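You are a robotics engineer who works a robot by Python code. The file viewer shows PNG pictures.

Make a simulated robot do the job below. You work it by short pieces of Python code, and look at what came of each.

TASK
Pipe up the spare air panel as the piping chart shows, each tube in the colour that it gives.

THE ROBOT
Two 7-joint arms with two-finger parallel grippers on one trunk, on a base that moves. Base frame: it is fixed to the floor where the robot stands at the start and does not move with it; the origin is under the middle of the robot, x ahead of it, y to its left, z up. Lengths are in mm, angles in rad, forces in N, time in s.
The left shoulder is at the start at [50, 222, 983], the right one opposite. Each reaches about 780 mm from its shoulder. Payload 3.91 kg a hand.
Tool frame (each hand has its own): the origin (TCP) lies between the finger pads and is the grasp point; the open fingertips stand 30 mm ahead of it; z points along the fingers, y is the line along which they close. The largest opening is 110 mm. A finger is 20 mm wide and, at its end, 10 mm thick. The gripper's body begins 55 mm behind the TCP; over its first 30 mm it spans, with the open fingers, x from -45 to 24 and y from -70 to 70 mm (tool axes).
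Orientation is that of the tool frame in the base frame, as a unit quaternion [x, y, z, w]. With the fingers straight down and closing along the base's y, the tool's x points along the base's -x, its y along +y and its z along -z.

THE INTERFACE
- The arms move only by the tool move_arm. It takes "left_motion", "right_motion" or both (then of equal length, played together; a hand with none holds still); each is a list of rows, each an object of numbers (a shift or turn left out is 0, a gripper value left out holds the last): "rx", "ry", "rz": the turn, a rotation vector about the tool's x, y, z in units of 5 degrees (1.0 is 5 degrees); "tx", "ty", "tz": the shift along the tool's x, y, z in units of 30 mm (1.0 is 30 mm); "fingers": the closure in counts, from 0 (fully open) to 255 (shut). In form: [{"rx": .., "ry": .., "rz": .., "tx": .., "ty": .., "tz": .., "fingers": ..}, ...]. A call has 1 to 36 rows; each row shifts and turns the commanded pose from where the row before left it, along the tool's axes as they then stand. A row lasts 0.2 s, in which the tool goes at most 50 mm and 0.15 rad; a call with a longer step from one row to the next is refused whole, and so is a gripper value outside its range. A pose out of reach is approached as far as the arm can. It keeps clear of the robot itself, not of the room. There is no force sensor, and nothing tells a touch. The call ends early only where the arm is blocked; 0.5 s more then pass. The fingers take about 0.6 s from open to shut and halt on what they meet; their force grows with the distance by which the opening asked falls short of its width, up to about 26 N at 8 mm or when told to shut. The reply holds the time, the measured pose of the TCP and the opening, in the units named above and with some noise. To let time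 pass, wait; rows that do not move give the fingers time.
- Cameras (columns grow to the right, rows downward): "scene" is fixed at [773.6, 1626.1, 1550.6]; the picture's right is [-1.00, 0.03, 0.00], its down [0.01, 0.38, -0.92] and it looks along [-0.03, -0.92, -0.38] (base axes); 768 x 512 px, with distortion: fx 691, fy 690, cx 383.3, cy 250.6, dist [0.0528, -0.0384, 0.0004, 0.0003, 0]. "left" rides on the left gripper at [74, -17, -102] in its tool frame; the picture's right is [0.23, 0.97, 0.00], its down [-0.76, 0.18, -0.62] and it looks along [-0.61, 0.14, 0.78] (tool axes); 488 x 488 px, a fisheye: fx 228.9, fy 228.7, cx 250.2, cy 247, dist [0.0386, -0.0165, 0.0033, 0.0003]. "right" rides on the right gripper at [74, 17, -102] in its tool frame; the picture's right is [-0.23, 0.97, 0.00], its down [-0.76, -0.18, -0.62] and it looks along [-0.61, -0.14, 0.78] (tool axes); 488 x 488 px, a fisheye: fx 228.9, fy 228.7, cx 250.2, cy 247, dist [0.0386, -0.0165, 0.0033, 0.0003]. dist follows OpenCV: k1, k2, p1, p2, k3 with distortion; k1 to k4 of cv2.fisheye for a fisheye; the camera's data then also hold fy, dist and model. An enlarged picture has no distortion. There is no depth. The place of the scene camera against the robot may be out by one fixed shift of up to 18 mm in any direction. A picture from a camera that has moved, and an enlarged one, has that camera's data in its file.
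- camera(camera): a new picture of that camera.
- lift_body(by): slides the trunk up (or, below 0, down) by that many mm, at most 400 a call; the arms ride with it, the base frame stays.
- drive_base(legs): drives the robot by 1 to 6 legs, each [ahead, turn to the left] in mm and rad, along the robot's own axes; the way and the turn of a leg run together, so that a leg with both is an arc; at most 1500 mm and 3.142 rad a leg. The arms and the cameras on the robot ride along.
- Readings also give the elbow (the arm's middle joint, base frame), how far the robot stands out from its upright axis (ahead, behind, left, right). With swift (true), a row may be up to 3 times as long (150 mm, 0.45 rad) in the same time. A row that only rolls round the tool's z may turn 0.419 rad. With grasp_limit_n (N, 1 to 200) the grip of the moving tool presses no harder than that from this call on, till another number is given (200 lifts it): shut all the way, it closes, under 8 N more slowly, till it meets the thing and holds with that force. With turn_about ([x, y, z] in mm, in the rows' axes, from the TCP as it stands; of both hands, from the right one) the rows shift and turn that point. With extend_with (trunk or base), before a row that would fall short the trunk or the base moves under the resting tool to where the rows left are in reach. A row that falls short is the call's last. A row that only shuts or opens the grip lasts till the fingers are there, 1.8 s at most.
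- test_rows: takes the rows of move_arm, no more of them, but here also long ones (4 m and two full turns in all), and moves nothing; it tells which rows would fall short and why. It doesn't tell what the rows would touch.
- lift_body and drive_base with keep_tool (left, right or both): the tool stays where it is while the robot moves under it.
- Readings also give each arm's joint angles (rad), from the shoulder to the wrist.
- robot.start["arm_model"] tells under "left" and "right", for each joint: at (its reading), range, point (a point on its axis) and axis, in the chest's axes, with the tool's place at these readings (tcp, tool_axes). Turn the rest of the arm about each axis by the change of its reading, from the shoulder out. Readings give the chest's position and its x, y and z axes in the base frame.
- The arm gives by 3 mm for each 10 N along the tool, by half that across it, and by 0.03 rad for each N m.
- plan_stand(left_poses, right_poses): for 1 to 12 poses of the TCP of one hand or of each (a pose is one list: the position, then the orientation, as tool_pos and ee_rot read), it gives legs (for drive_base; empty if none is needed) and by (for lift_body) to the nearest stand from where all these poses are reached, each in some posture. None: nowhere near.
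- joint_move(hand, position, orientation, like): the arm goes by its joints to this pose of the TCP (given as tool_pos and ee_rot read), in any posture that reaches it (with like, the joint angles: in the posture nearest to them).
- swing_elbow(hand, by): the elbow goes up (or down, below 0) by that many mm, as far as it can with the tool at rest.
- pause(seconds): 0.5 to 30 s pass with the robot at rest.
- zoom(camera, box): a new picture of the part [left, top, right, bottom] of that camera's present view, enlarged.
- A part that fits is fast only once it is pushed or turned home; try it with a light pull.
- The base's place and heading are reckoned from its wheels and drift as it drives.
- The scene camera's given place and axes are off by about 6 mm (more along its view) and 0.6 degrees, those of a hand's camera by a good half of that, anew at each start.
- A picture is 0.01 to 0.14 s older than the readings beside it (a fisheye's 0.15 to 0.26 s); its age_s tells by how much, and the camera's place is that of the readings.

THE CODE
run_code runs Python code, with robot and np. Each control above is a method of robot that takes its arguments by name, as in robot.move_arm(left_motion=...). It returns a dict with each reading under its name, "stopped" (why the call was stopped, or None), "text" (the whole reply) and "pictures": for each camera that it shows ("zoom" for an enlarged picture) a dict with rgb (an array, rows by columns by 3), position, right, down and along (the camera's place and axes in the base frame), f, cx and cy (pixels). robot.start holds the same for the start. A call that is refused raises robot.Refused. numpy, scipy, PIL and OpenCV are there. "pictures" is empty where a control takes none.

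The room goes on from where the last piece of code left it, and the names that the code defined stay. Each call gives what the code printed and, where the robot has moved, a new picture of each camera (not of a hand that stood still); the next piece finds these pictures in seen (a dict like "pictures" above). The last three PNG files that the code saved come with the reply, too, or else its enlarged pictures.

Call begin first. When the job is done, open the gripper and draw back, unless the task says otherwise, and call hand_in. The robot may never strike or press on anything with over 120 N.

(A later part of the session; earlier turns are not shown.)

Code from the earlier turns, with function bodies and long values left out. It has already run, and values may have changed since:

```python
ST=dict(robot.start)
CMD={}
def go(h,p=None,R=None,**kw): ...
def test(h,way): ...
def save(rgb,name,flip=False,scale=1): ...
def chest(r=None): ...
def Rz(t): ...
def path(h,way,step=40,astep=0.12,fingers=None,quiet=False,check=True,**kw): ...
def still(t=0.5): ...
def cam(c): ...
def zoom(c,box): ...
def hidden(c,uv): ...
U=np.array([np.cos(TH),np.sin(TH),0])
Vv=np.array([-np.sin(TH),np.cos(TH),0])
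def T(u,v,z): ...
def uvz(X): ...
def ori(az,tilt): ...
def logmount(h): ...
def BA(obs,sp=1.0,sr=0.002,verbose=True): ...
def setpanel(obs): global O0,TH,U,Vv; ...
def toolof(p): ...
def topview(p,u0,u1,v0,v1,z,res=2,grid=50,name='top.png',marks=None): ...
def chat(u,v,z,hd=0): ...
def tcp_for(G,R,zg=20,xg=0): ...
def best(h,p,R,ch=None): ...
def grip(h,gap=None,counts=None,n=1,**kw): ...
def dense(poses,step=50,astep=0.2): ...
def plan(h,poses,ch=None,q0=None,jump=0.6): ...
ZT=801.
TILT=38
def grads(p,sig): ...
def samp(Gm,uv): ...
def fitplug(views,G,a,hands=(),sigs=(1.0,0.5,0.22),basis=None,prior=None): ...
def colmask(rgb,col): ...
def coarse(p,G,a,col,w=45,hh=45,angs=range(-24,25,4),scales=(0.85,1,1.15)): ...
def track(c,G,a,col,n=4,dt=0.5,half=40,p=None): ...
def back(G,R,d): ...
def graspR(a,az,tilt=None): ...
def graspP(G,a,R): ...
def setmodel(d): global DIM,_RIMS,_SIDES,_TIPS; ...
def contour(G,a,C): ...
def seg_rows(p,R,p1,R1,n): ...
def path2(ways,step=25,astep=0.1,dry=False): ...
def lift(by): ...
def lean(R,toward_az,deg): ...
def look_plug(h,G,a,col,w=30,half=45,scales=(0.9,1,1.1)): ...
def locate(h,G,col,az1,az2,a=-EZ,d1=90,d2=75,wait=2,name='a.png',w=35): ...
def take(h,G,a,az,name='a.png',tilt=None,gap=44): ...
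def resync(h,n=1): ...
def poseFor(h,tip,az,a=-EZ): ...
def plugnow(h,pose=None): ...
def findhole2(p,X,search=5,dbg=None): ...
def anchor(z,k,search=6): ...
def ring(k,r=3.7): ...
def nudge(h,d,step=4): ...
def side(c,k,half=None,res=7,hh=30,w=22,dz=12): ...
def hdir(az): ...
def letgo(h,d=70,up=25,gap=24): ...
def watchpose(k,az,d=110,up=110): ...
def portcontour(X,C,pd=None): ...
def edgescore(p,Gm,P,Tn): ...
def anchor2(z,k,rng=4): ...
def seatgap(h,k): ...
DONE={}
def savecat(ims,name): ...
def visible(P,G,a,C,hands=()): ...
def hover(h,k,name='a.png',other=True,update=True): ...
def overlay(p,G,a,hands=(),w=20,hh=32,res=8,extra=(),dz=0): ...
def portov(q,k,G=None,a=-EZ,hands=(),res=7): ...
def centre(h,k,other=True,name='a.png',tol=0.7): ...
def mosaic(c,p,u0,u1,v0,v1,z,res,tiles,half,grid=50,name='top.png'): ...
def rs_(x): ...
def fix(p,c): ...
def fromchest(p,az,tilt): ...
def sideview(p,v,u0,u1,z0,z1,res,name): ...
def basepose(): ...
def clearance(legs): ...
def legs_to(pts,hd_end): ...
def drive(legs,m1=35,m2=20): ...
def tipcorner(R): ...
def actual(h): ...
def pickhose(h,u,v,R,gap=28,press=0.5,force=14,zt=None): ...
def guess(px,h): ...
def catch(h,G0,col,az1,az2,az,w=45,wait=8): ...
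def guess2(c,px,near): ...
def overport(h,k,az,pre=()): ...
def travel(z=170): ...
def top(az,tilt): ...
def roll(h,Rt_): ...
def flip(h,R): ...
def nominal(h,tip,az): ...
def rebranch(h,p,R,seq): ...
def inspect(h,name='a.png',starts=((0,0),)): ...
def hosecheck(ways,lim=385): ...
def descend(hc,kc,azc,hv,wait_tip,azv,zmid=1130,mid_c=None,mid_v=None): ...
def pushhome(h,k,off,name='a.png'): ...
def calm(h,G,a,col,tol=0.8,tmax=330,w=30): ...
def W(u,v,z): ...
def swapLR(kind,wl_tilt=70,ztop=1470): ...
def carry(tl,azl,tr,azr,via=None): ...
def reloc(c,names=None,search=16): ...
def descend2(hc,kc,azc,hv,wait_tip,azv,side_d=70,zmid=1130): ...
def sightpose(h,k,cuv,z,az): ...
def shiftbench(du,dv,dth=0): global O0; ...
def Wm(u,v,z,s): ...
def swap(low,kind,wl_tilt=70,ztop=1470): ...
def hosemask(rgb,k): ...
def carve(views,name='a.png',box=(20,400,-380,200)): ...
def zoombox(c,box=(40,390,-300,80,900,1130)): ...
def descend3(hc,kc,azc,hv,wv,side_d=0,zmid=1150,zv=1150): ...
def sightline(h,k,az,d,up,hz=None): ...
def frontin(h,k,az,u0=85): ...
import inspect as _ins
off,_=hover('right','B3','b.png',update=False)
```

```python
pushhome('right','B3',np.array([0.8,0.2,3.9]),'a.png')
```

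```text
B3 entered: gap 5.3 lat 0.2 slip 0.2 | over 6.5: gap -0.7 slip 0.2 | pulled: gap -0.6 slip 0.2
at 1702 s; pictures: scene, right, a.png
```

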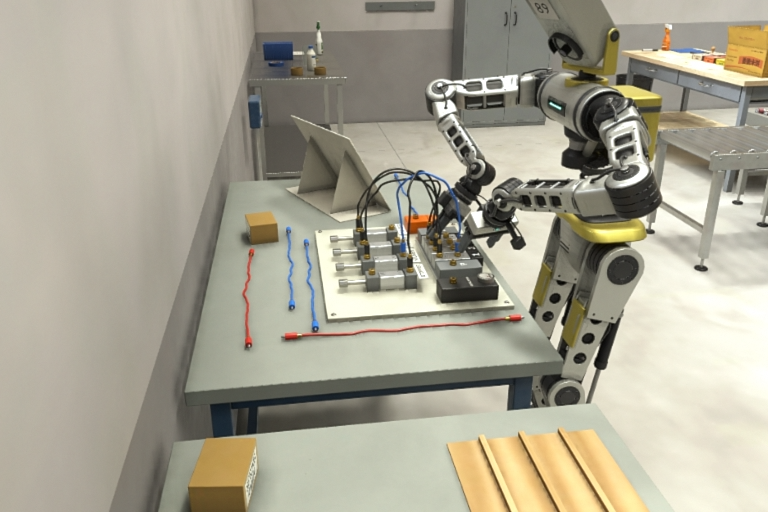

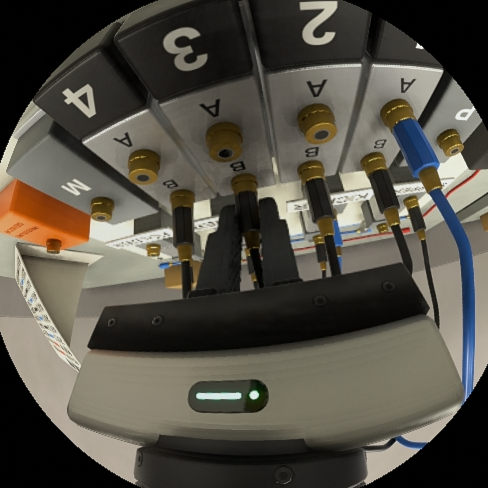

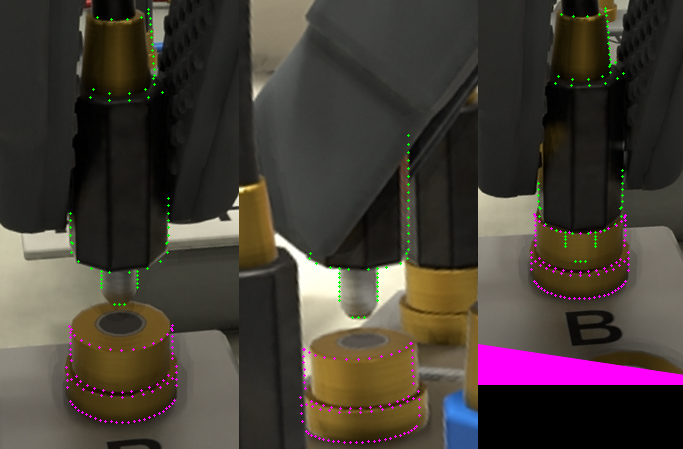

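```python
letgo('right',d=60,up=15)
go('left',T(150,190,1020),ori(-80,TILT))
drive([[-200,0]])
print(basepose())
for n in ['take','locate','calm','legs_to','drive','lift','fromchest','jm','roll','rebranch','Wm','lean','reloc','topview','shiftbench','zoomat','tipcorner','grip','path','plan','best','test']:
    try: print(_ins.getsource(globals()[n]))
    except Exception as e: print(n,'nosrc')
```

```text
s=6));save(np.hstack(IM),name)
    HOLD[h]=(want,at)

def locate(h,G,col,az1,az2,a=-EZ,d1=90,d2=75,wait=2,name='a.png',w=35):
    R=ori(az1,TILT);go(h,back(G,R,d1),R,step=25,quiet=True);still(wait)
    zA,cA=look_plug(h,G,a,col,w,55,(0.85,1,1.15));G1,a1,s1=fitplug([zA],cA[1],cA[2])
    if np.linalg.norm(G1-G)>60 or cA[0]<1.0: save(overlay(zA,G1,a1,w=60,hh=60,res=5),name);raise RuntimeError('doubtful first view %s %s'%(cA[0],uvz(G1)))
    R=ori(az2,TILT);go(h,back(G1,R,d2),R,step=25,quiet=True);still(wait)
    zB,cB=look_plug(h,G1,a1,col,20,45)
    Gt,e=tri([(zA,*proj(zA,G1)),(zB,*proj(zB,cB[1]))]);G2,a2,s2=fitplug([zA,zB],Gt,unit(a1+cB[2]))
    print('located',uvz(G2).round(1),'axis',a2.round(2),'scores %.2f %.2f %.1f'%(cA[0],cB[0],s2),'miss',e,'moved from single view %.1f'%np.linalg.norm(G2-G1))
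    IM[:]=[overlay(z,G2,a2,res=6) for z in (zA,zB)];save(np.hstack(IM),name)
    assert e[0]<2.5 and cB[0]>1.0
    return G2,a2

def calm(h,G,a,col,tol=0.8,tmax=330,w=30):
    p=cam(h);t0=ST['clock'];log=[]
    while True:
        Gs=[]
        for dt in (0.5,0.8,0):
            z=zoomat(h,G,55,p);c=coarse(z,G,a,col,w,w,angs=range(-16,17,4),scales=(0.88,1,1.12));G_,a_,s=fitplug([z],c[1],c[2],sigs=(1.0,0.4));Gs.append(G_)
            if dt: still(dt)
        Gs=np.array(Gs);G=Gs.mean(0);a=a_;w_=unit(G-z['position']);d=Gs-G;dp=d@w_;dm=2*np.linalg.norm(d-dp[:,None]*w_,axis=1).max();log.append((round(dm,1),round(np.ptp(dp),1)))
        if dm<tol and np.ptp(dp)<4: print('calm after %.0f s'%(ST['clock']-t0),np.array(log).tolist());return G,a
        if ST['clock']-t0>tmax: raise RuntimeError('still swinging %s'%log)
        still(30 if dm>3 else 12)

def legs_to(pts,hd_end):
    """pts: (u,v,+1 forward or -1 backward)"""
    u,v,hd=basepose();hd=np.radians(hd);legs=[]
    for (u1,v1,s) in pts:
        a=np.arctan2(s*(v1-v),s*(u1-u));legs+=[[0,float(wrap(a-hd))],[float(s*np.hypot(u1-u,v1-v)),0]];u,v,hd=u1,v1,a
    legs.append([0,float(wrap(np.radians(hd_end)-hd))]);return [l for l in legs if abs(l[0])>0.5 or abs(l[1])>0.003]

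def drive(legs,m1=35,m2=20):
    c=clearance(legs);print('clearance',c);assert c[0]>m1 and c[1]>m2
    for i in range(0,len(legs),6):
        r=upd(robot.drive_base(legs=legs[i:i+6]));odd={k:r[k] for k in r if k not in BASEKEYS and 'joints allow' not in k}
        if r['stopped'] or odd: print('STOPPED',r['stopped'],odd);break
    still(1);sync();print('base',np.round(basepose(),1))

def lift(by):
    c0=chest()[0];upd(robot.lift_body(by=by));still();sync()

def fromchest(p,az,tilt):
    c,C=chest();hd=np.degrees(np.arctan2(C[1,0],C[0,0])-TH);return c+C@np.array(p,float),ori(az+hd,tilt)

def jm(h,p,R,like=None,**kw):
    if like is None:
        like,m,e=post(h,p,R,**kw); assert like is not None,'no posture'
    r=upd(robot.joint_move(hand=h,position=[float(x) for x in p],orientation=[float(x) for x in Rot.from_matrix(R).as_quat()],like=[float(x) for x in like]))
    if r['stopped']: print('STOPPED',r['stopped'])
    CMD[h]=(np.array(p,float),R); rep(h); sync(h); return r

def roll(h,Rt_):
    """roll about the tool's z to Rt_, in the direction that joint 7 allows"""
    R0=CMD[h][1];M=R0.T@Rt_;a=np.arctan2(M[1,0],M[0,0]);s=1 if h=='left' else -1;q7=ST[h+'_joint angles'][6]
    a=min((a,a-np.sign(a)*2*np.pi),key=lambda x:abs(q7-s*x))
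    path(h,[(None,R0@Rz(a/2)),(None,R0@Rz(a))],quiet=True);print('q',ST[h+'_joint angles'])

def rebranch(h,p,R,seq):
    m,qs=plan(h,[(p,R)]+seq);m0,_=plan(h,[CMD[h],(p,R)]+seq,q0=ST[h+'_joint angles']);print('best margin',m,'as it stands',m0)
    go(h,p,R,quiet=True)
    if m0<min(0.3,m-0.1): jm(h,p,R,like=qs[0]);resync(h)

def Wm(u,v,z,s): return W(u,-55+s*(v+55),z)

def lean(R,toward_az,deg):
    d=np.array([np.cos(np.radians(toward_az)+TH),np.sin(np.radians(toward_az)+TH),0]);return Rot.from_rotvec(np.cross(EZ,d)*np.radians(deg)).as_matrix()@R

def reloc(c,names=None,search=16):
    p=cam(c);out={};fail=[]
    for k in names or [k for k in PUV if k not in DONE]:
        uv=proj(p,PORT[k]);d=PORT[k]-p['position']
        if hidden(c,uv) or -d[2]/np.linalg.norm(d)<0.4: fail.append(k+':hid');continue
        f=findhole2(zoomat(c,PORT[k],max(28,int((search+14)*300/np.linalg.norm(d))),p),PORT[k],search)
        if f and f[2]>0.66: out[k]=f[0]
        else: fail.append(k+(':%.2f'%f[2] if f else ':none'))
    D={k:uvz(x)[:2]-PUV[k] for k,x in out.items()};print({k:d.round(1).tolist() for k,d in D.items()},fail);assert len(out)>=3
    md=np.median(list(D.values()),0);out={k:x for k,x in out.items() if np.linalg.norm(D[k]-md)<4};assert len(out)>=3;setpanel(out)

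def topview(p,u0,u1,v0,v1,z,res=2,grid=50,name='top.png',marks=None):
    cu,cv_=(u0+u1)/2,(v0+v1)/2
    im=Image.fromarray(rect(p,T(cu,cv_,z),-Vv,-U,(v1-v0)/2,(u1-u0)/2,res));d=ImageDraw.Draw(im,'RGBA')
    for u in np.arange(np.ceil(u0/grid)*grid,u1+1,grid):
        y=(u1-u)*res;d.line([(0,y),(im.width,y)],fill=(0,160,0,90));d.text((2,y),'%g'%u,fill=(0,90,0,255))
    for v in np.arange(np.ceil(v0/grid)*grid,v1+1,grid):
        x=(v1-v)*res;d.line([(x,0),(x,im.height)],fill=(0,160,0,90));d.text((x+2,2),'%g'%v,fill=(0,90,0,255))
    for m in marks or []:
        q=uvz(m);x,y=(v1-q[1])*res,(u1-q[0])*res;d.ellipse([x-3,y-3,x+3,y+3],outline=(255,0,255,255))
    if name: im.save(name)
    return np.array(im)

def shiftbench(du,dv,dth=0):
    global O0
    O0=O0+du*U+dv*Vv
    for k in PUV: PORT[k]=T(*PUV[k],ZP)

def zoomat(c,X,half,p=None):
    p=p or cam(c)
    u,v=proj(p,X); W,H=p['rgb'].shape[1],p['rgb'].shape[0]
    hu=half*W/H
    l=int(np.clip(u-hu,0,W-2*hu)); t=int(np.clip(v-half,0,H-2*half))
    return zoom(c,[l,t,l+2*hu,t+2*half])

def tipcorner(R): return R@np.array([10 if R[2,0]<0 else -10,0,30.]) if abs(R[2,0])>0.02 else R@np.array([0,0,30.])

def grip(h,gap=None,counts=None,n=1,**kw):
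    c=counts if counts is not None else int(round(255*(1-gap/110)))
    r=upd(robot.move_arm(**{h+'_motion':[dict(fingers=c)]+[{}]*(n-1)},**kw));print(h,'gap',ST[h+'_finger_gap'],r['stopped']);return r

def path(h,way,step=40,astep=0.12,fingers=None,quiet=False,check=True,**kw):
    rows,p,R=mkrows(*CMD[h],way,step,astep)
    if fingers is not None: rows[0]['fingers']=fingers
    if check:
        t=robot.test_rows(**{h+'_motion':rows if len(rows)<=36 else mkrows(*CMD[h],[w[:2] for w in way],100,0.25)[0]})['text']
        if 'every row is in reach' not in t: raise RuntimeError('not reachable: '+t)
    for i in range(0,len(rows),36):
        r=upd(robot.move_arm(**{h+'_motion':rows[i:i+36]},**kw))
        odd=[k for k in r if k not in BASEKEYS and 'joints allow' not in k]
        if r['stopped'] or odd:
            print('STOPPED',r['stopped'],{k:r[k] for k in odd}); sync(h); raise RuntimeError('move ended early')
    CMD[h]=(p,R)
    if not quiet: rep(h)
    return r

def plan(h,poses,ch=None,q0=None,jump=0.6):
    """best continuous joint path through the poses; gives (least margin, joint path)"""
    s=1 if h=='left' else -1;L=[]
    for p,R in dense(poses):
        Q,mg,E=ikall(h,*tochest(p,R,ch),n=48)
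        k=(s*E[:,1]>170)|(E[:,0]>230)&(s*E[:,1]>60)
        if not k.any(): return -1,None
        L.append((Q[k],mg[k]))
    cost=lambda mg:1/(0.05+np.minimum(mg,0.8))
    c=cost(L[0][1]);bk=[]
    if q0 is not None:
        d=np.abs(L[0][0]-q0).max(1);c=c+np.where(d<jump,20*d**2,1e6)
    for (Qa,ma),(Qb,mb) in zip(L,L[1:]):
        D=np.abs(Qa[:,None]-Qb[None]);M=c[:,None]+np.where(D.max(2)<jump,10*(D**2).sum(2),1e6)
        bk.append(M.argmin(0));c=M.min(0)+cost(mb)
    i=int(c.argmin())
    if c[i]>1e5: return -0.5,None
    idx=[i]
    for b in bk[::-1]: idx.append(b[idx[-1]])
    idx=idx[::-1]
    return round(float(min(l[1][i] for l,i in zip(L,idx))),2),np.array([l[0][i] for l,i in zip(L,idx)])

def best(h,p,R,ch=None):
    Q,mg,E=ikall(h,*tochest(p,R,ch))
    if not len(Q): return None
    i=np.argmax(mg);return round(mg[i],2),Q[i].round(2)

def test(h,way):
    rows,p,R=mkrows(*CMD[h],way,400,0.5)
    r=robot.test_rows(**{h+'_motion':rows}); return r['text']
at 1708 s; pictures: scene, right, left
```

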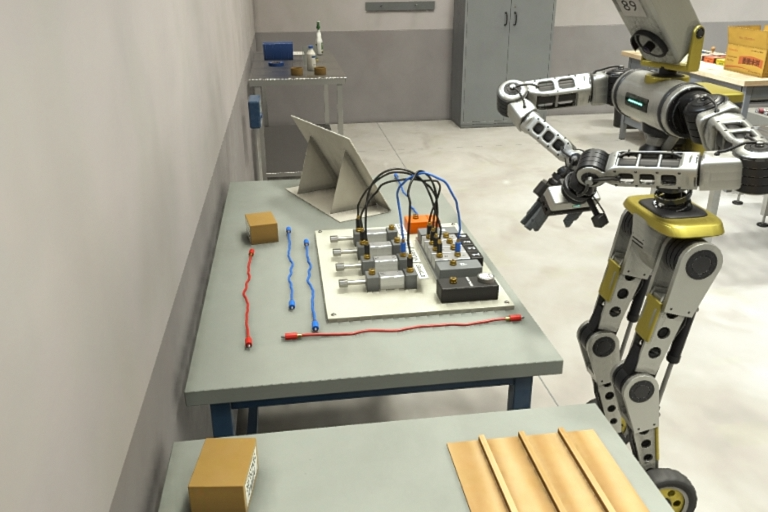

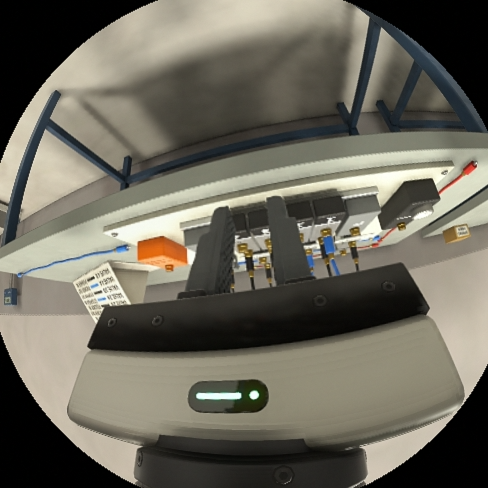

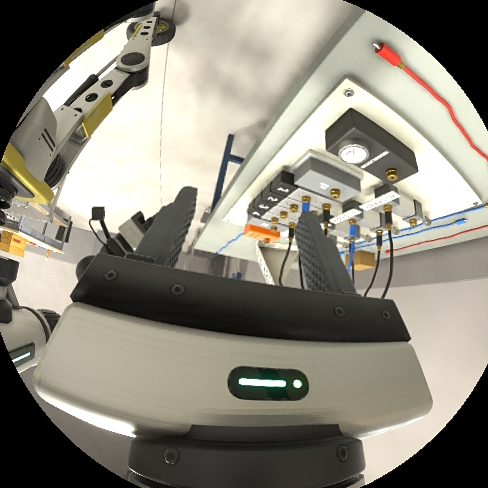

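```python
print(basepose(),chest()[0],DONE)
path2([{'left':(W(260,200,1300),ori(-30,50)),'right':(W(200,-120,1150),ori(10,TILT))},{'right':(W(260,-300,1300),ori(30,50))}])
z=zoom('scene',[320,140,520,300]);save(z['rgb'],'a.png')
```

```text
(np.float64(-450.82830063187976), np.float64(-50.40125683735644), np.float64(-0.6841803461961229)) [   2.8  -83.8 1227. ] {'B4': np.float64(-0.5579242358001011), 'FI': np.float64(-0.6540000815093663), 'B2': np.float64(-0.014764697500027069), 'KI': np.float64(0.10579342268965775), 'B1': np.float64(-0.017798060645418445), 'KO': np.float64(-0.63551429277436), 'A1': np.float64(-0.33291879257706114), 'SO': np.float64(-0.18134842362474046), 'B3': np.float64(-0.6332742239102345)}
right at [ 527.5 -261.8 1300.4] err [ 0.731 -1.469  0.4  ] [-0.04 -0.11  0.04] gap 23.6 q [2.142, 1.131, -1.614, 1.833, 1.74, -1.103, 0.244] cz 1229.2
at 1714 s; pictures: scene, right, left, a.png
```

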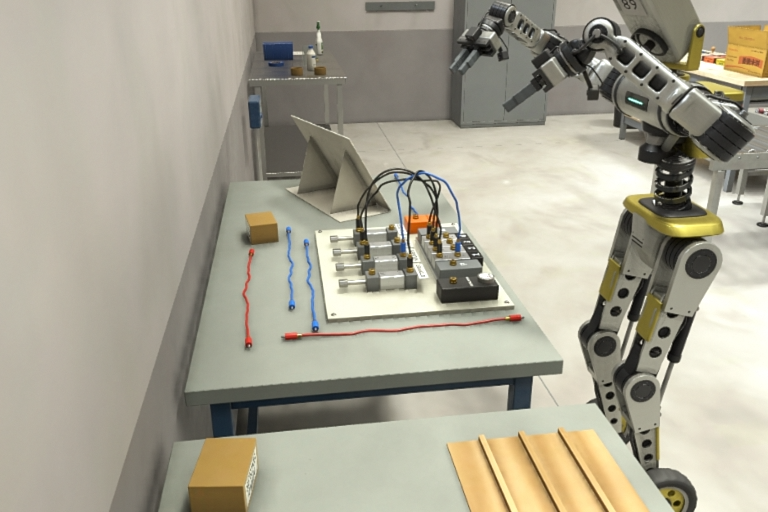

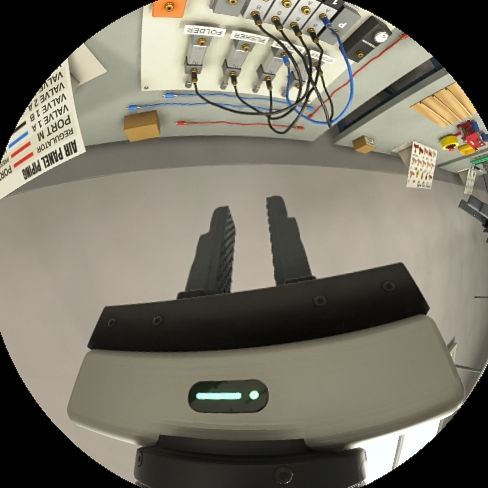

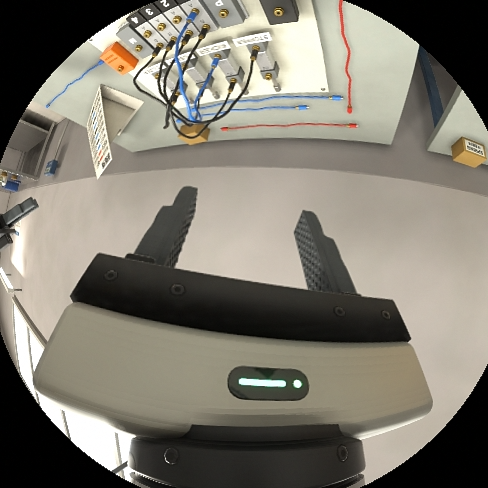

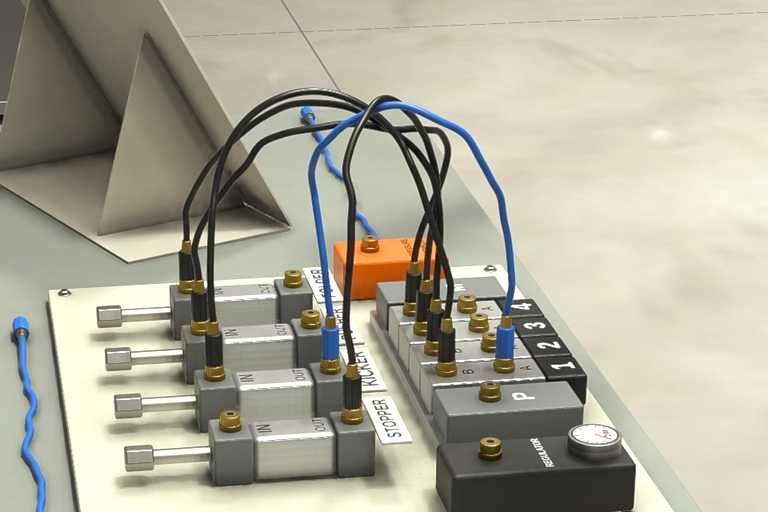

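```python
path2([{'left':(W(150,200,1330),ori(-30,50)),'right':(W(150,-400,1330),ori(0,50))}])
drive([[200,0]])
go('right',T(150,-480,1230),ori(-20,35))
p=cam('right')
topview(p,-20,400,-980,-280,ZT+3,res=1.5,name='a.png')
```

```text
left at [ 354.6  221.8 1329.6] err [ 1.21   0.426 -0.4  ] [0.13 0.14 0.  ] gap 69.5 q [1.796, 1.335, -0.916, 2.11, 1.792, -1.456, 0.382] cz 1229.2
right at [ 429.4 -370.5 1331.3] err [-1.141  3.145  1.3  ] [-0.21  0.09  0.11] gap 23.6 q [2.356, 1.41, -1.499, 2.131, 1.555, -1.562, 0.712] cz 1229.2
clearance (213, 112, (-251, -53, np.float64(-0.7)))
base [-253.5  -53.5   -0.6]
right at [ 650.7 -430.3 1227.9] err [-1.78  -0.125 -2.1  ] [-0.17  0.01 -0.2 ] gap 23.6 q [2.157, 1.513, -1.607, 2.059, 1.388, -1.644, 0.829] cz 1229.6
at 1720 s; pictures: scene, right, left, a.png
```

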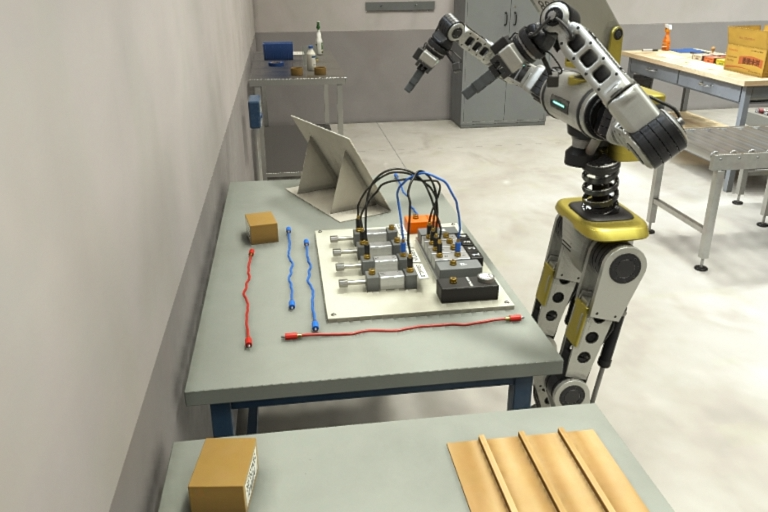

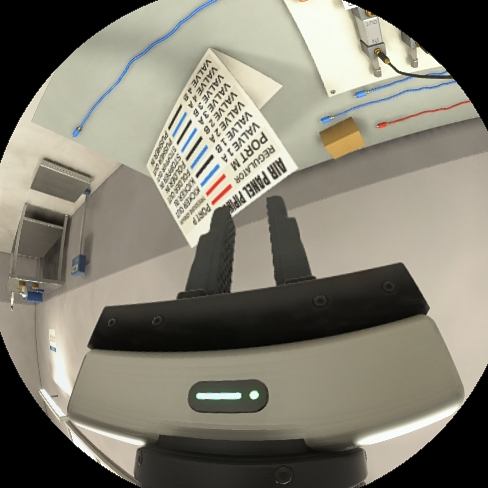

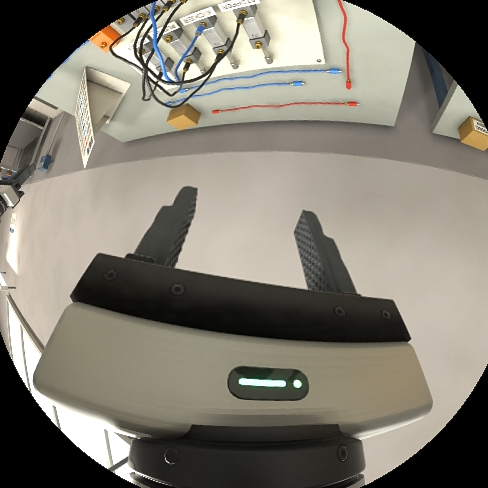

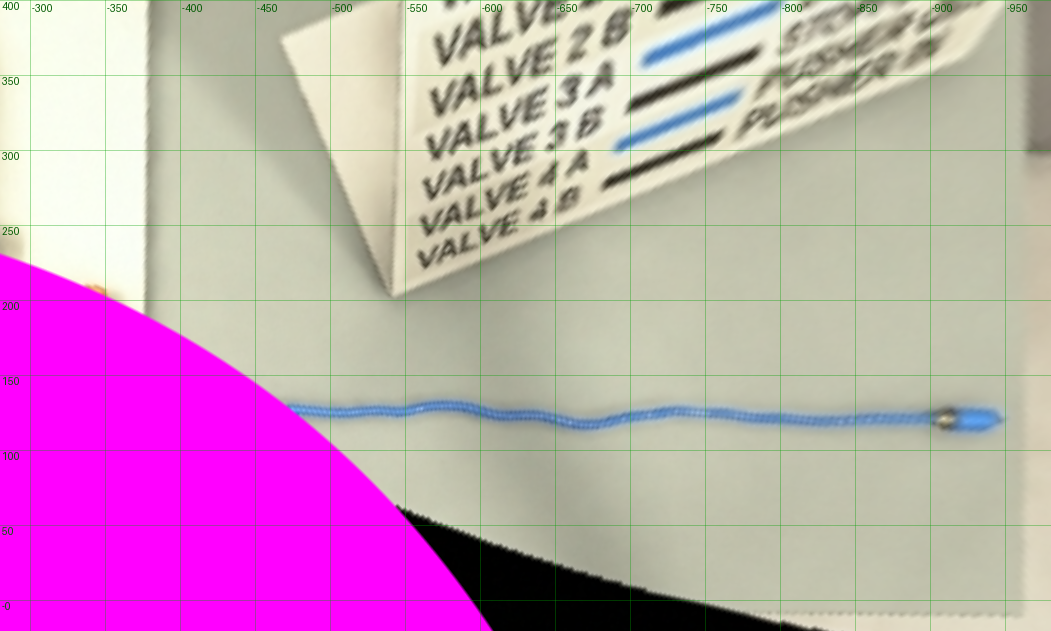

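```python
hang=fromchest([405,-100,285],55,60);print(uvz(hang[0]))
c,C=chest()
for nm,(v,R) in {'a':(-535,ori(-90,0)),'a2':(-535,ori(-70,0)),'a3':(-535,ori(-75,20)),'b':(-805,ori(90,0)),'b2':(-805,ori(70,-15))}.items():
  for dz in (0,-100,-180):
    ch=(c+[0,0,dz],C)
    seq=[(T(125,v,830),R),(T(125,v,1000),R),(T(110,(v-600)/2,1200),R),(T(100,-500,1330),ori(-30 if nm[0]=='a' else 60,25))]
    m,qs=plan('right',seq,ch=ch);print(nm,dz,m,None if qs is None else (qs[0].round(2),qs[-1].round(2)))
```

```text
[ 152.206 -156.758 1514.64 ]
a 0 0.16 (array([ 0.29,  1.14, -0.56,  1.43, -1.96,  1.3 , -1.48]), array([ 0.27,  2.15,  0.23,  1.76, -1.19,  1.59, -2.38]))
a -100 0.21 (array([-0.81,  2.06,  0.08,  1.62, -1.17,  0.81, -1.46]), array([ 0.09,  2.31,  0.47,  1.38, -1.1 ,  1.78, -2.54]))
a -180 0.16 (array([ 2.05,  0.02,  2.19,  1.69, -2.07, -0.97,  0.17]), array([ 2.74, -0.11,  1.73,  0.93, -2.39, -1.8 , -0.46]))
a2 0 0.16 (array([ 0.29,  1.14, -0.56,  1.43,  1.18, -1.3 ,  1.32]), array([ 0.27,  2.15,  0.23,  1.76,  1.95, -1.59,  0.76]))
a2 -100 0.22 (array([-0.81,  2.06,  0.08,  1.62,  1.98, -0.81,  1.33]), array([ 0.09,  2.31,  0.47,  1.38,  2.04, -1.78,  0.6 ]))
a2 -180 0.16 (array([ 2.05,  0.02,  2.19,  1.69, -2.07, -0.97, -0.17]), array([ 2.74, -0.11,  1.73,  0.93, -2.39, -1.8 , -0.46]))
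a3 0 0.23 (array([ 0.23,  1.12, -0.6 ,  1.64,  0.73, -1.32,  1.72]), array([ 0.27,  2.15,  0.23,  1.76,  1.95, -1.59,  0.76]))
a3 -100 0.23 (array([-0.82,  2.1 ,  0.1 ,  1.84,  1.34, -0.85,  2.05]), array([ 0.09,  2.31,  0.47,  1.38,  2.04, -1.78,  0.6 ]))
a3 -180 0.05 (array([-0.48,  1.97,  0.07,  1.91,  1.41, -1.13,  1.87]), array([-0.1 ,  2.49,  0.64,  0.93,  2.04, -1.96,  0.41]))
b 0 -1 None
b -100 -1 None
b -180 -1 None
b2 0 -1 None
b2 -100 -1 None
b2 -180 -1 None
at 1720 s; pictures: none, as the robot has not moved
```

```python
def chestat(u,v,hd,z):
    c,C=chest();b=basepose();B0=T(b[0],b[1],0);Rr=Rz(np.radians(hd-b[2]))
    c2=T(u,v,0)+Rr@(c-B0);c2[2]=z;return c2,Rr@C
b=basepose()
for (bu,bv,hd) in [(b[0],b[1],0),(b[0]-60,b[1],0),(b[0],b[1],-20),(b[0]-60,b[1],-20),(b[0]-60,b[1],-35)]:
  for z in (1229,1150):
    ch=chestat(bu,bv,hd,z);out=[]
    for R in (ori(-90,0),ori(-72,0),ori(-72,-20),ori(-72,20)):
        seq=[(T(125,-535,830),R),(T(125,-560,1050),R),(T(125,-560,1200),ori(-50,30)),(T(110,-480,1330),ori(-15,50))]
        m,qs=plan('right',seq,ch=ch);out.append(m)
    print(round(bu),hd,z,out)
print(ST['right_joint angles'],[j['range'] for j in robot.start['arm_model']['right']['joints']] if 'joints' in robot.start['arm_model']['right'] else robot.start['arm_model']['right'].keys())
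```

```text
-254 0 1229 [0.22, 0.23, 0.09, 0.35]
-254 0 1150 [0.26, 0.26, 0.08, 0.26]
-314 0 1229 [0.26, 0.26, 0.26, 0.26]
-314 0 1150 [0.06, 0.06, 0.23, 0.11]
-254 -20 1229 [0.5, 0.51, 0.42, 0.53]
-254 -20 1150 [0.42, 0.42, 0.27, 0.43]
-314 -20 1229 [0.54, 0.54, -1, 0.55]
-314 -20 1150 [0.4, 0.4, -1, 0.52]
-314 -35 1229 [-1, -1, -1, -1]
-314 -35 1150 [-1, -1, -1, 0.51]
[2.157, 1.513, -1.607, 2.059, 1.388, -1.644, 0.829] dict_keys(['at', 'range', 'point', 'axis', 'slides', 'tcp', 'tool_axes'])
at 1720 s; pictures: none, as the robot has not moved
```

```python
drive([[0,float(np.radians(-20))]])
Rp=ori(-80,10)
seq=[(T(125,-535,1100),Rp),(T(125,-535,830),Rp),(T(125,-560,1050),Rp),(T(125,-560,1200),ori(-50,30)),(T(60,-500,1380),ori(-15,50)),fromchest([405,-100,285],55,60)]
m,qs=plan('right',seq);print(m,qs[0].round(2),qs[-1].round(2))
print(plan('right',[CMD['right']]+seq,q0=ST['right_joint angles'])[0])
```

```text
clearance (151, 117, (-254, -53, np.float64(-20.6)))
base [-253.   -52.9  -20.7]
0.44 [ 1.87  0.85 -1.83  1.46  1.59 -1.57  1.62] [ 2.27  0.71 -1.15  1.47  2.03 -1.37  0.16]
-0.5
at 1723 s; pictures: scene, right, left
```

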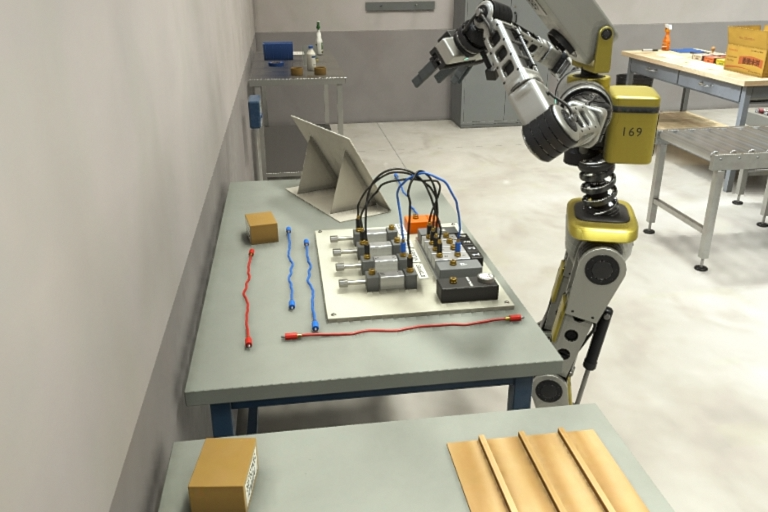

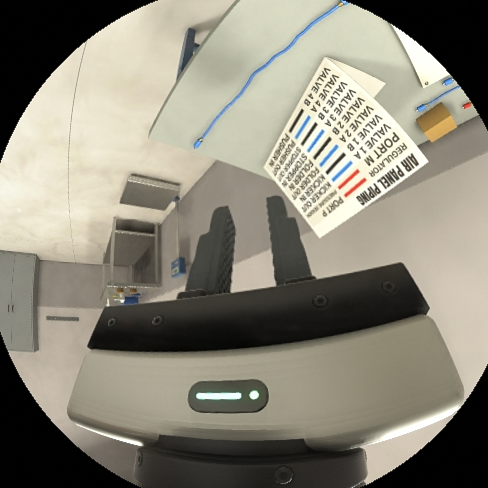

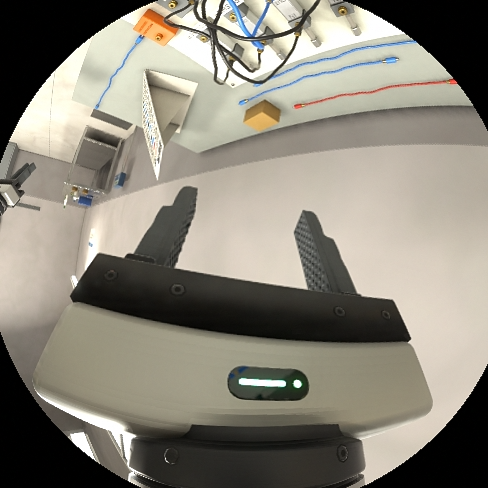

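```python
print(test('right',[(T(110,-535,1120),Rp)]))
go('right',T(110,-535,1120),Rp)
print(plan('right',[CMD['right']]+seq[1:],q0=ST['right_joint angles'])[0])
go('right',T(115,-535,980),Rp);still(0.5)
p=cam('right')
topview(p,40,260,-640,-360,ZT+3,res=3,grid=20,name='a.png')
```

```text
every row is in reach
right at [ 619.8 -486.7 1120.5] err [-0.084  3.162  0.5  ] [-0.11  0.13  0.15] gap 23.6 q [1.868, 0.895, -1.747, 1.518, 1.578, -1.655, 1.639] cz 1229.7
0.41
right at [ 622.8 -489.9  978.5] err [-2.043 -0.681 -1.5  ] [ 0.14  0.07 -0.07] gap 23.6 q [1.613, 0.887, -1.836, 1.51, 1.435, -1.358, 1.696] cz 1227.5
at 1727 s; pictures: scene, right, a.png
```

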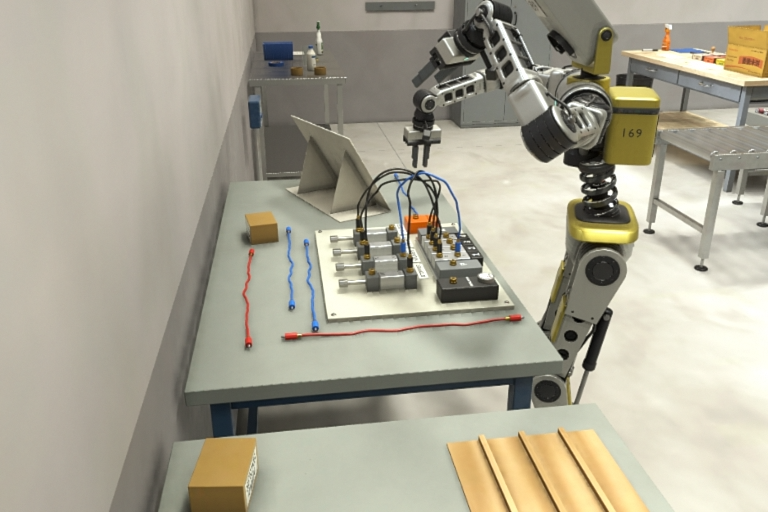

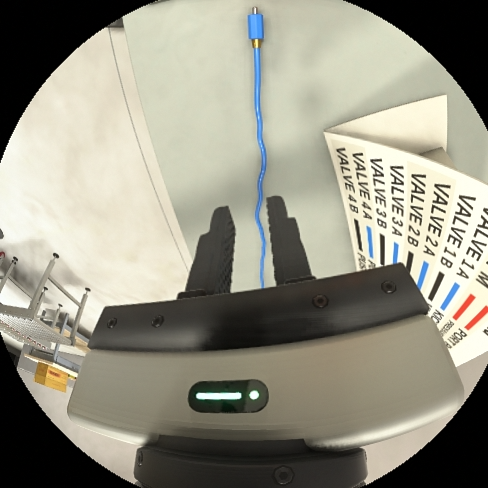

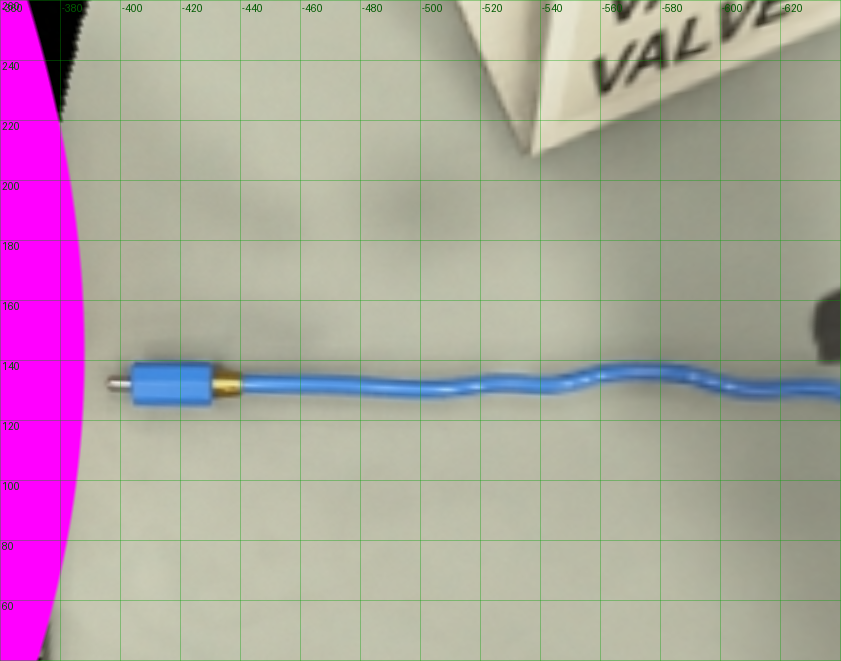

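```python
Rp=ori(-88,0)
go('right',T(130,-533,900),Rp,step=20)
im0=pickhose('right',132.3,-533,Rp,gap=28,press=-0.8);save(im0,'a.png')
```

```text
right at [ 638.  -486.7  899.7] err [-1.461 -1.393 -0.3  ] [0.16 0.01 0.11] gap 23.6 q [1.429, 0.775, -1.829, 1.218, 1.6, -1.203, 1.628] cz 1229.0
right gap 27.7 None
place error [-0.7  0.2 -1.4]
down, error [-0.3 -0.6  1.4]
right gap 5.3 None
gap 5.3
at 1736 s; pictures: scene, right, a.png
```

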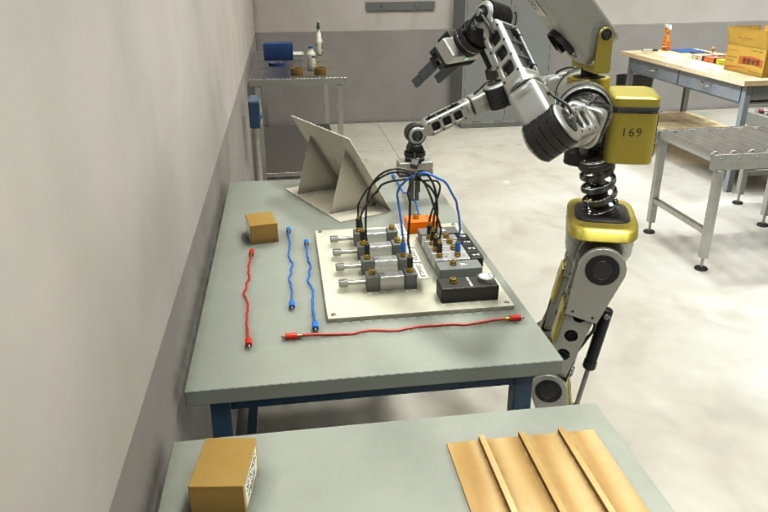

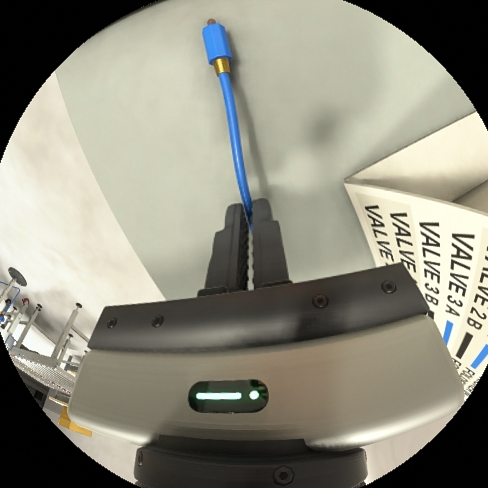

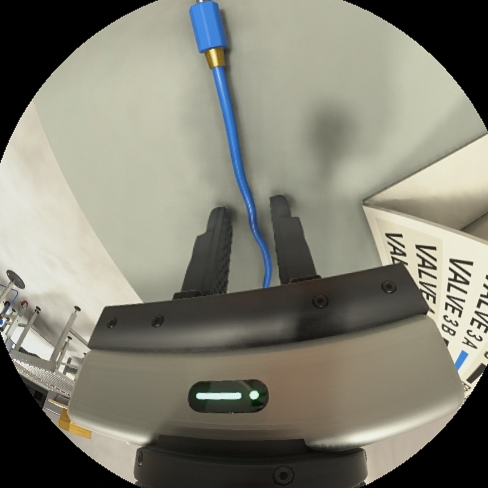

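```python
go('left',*fromchest([330,300,120],-35,50))
path('right',[(T(120,-550,1050),ori(-85,8),20),(T(90,-570,1200),ori(-70,25),20)]);still(1)
save(zoom('scene',[300,20,560,260])['rgb'],'a.png')
```

```text
left at [ 585.  157. 1348.] err [-2.265 -1.332 -1.   ] [ 0.2  -0.08  0.03] gap 69.5 q [1.845, 1.503, -0.829, 2.084, 2.039, -1.539, 0.194] cz 1229.0
right at [ 601.4 -528.7 1199.3] err [-3.151 -1.557 -0.7  ] [ 0.07  0.2  -0.11] gap 5.3 q [2.011, 0.993, -1.712, 1.639, 1.384, -1.745, 1.438] cz 1232.4
at 1744 s; pictures: scene, right, left, a.png
```

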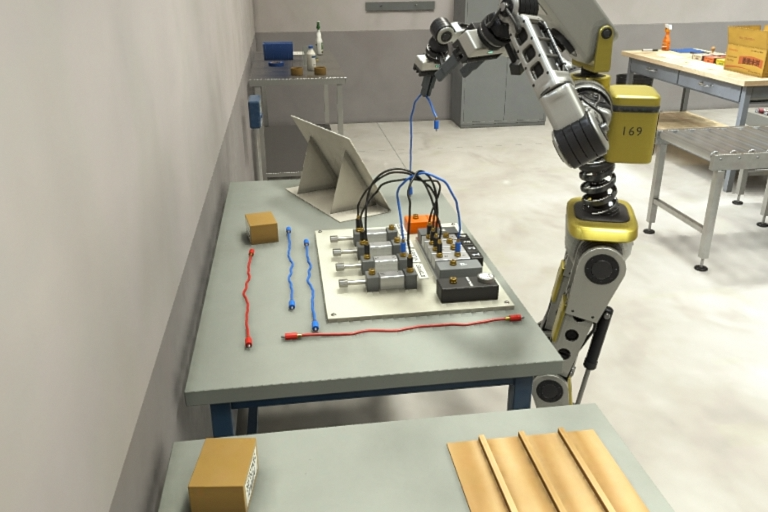

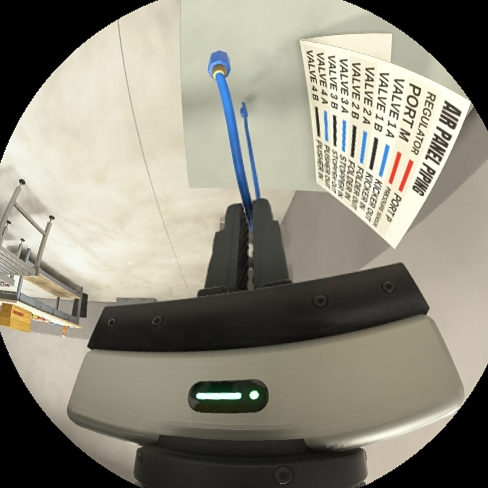

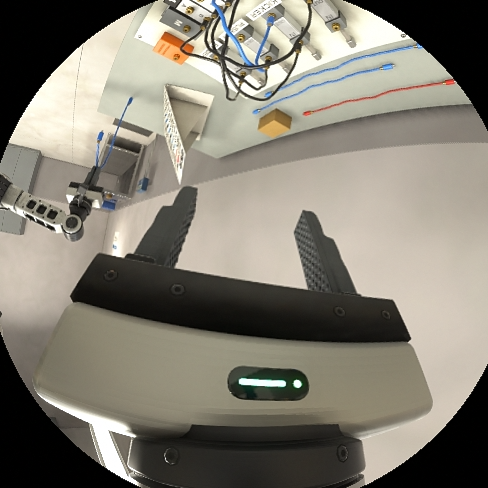

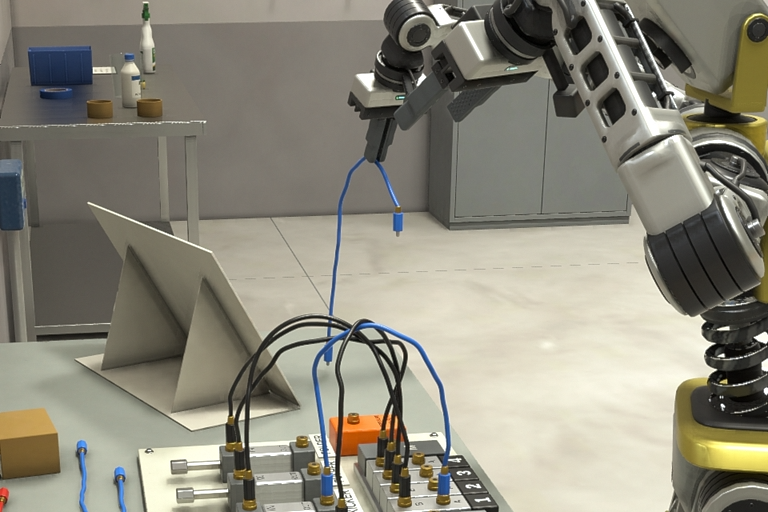

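```python
path('right',[(T(20,-540,1330),ori(-40,42),20),(T(0,-500,1430),ori(-15,52),20)])
drive([[0,float(np.radians(-basepose()[2]))],[-190,0]])
p,R=fromchest([405,-100,285],55,60)
path2([{'left':(W(170,230,1200),ori(-50,TILT))}])
go('right',p,R,step=20);still(8)
save(zoom('scene',[400,0,700,260])['rgb'],'a.png')
```

```text
right at [ 505.1 -471.  1430.4] err [-1.197 -1.703  0.4  ] [-0.19 -0.09 -0.13] gap 5.4 q [2.416, 1.206, -1.347, 1.827, 1.649, -1.695, 0.569] cz 1229.4
clearance (153, 108, (-443, -53, np.float64(-0.0)))
base [-443.   -57.3    0.3]
left at [ 376.9  248.4 1200.3] err [-1.067  0.504  0.3  ] [-0.09 -0.55  0.13] gap 69.5 q [1.525, 1.435, -1.086, 2.037, 1.922, -1.311, -0.23] cz 1228.7
right at [ 425.7 -130.1 1513.2] err [-1.243 -0.95  -0.5  ] [ 0.24 -0.08  0.06] gap 5.4 q [2.309, 0.719, -1.21, 1.477, 2.072, -1.339, 0.148] cz 1229.0
at 1772 s; pictures: scene, right, left, a.png
```

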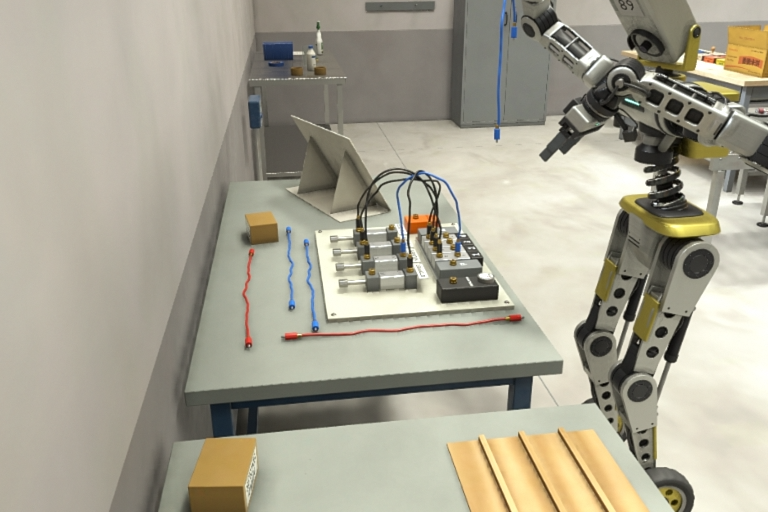

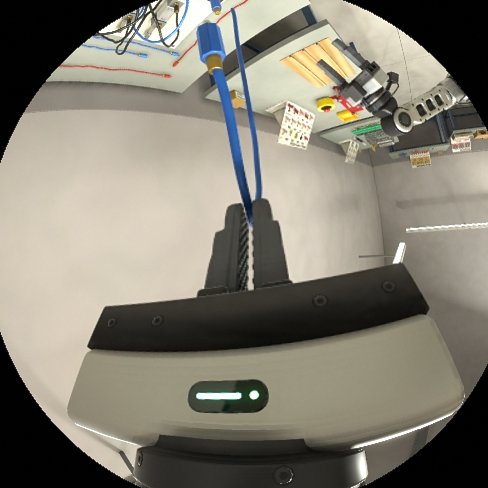

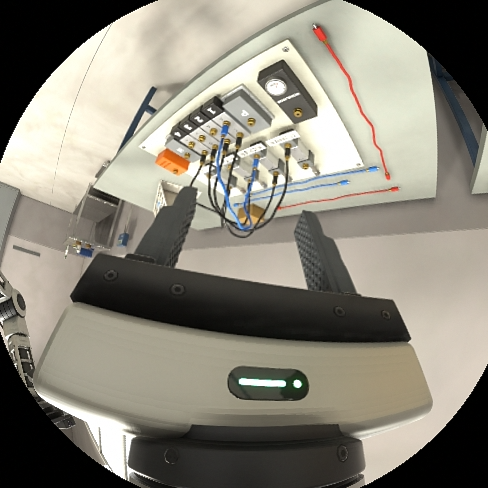

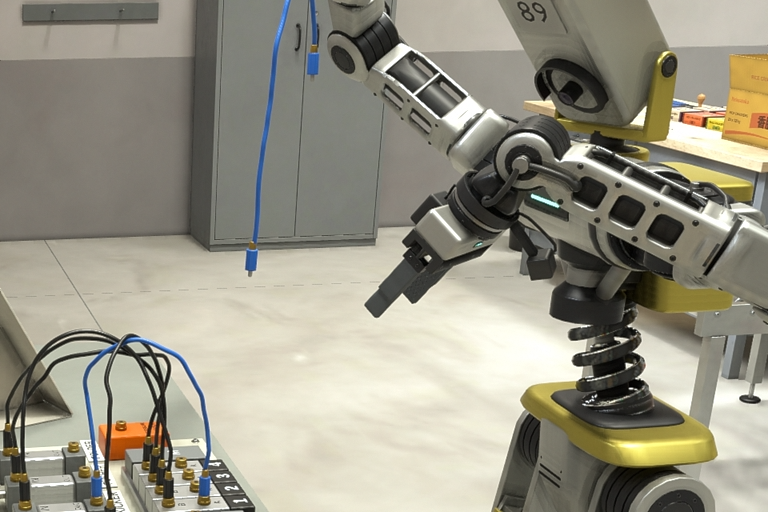

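```python
G0=guess((497.5,134),'right');print(uvz(G0))
catch('left',G0,'blue',-50,-90,-68)
```

```text
[  -4.728 -108.596 1149.202]
left gap 43.6 None
calm after 246 s [[40.8, 29.4], [0.6, 4.0], [0.7, 13.9], [4.8, 104.3], [1.9, 489.3], [3.6, 43.7], [1.7, 159.1], [7.4, 124.6], [22.2, 477.3], [26.4, 69.5], [0.2, 1.7]]
first sight [  898. -1640.   375.]
Traceback (most recent call last):
  File "code62", line 8, in catch
    G2,a2=locate(h,G1,col,az1,az2,a=a1,wait=2,w=20)
          ~~~~~~^^^^^^^^^^^^^^^^^^^^^^^^^^^^^^^^^^^
  File "code39", line 5, in locate
    R=ori(az1,TILT);go(h,back(G,R,d1),R,step=25,quiet=True);still(wait)
                    ~~^^^^^^^^^^^^^^^^^^^^^^^^^^^^^^^^^^^^^
  File "code4", line 51, in go
    def go(h,p=None,R=None,**kw): return path(h,[(p,R)],**kw)
                                         ~~~~^^^^^^^^^^^^^^^^
  File "code12", line 7, in path
    if 'every row is in reach' not in t: raise RuntimeError('not reachable: '+t)
                                         ^^^^^^^^^^^^^^^^^^^^^^^^^^^^^^^^^^^^^^^
RuntimeError: not reachable: left hand would fall short: row 4, 5, 6, 7, 8, 9, 10, 11, 12, 13, 14, 15, 16, 17, 18, 19, 20 (row 4: joint 2 at its end (1 is at the shoulder); short by 20.0 mm and 0.0 rad; no clear posture reaches the last pose from here; with extend_with the robot looks for a place from which the rows are in reach)
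at 2035 s; pictures: scene, left, 2163_zoom.png, 2165_zoom.png, 2167_zoom.png
```

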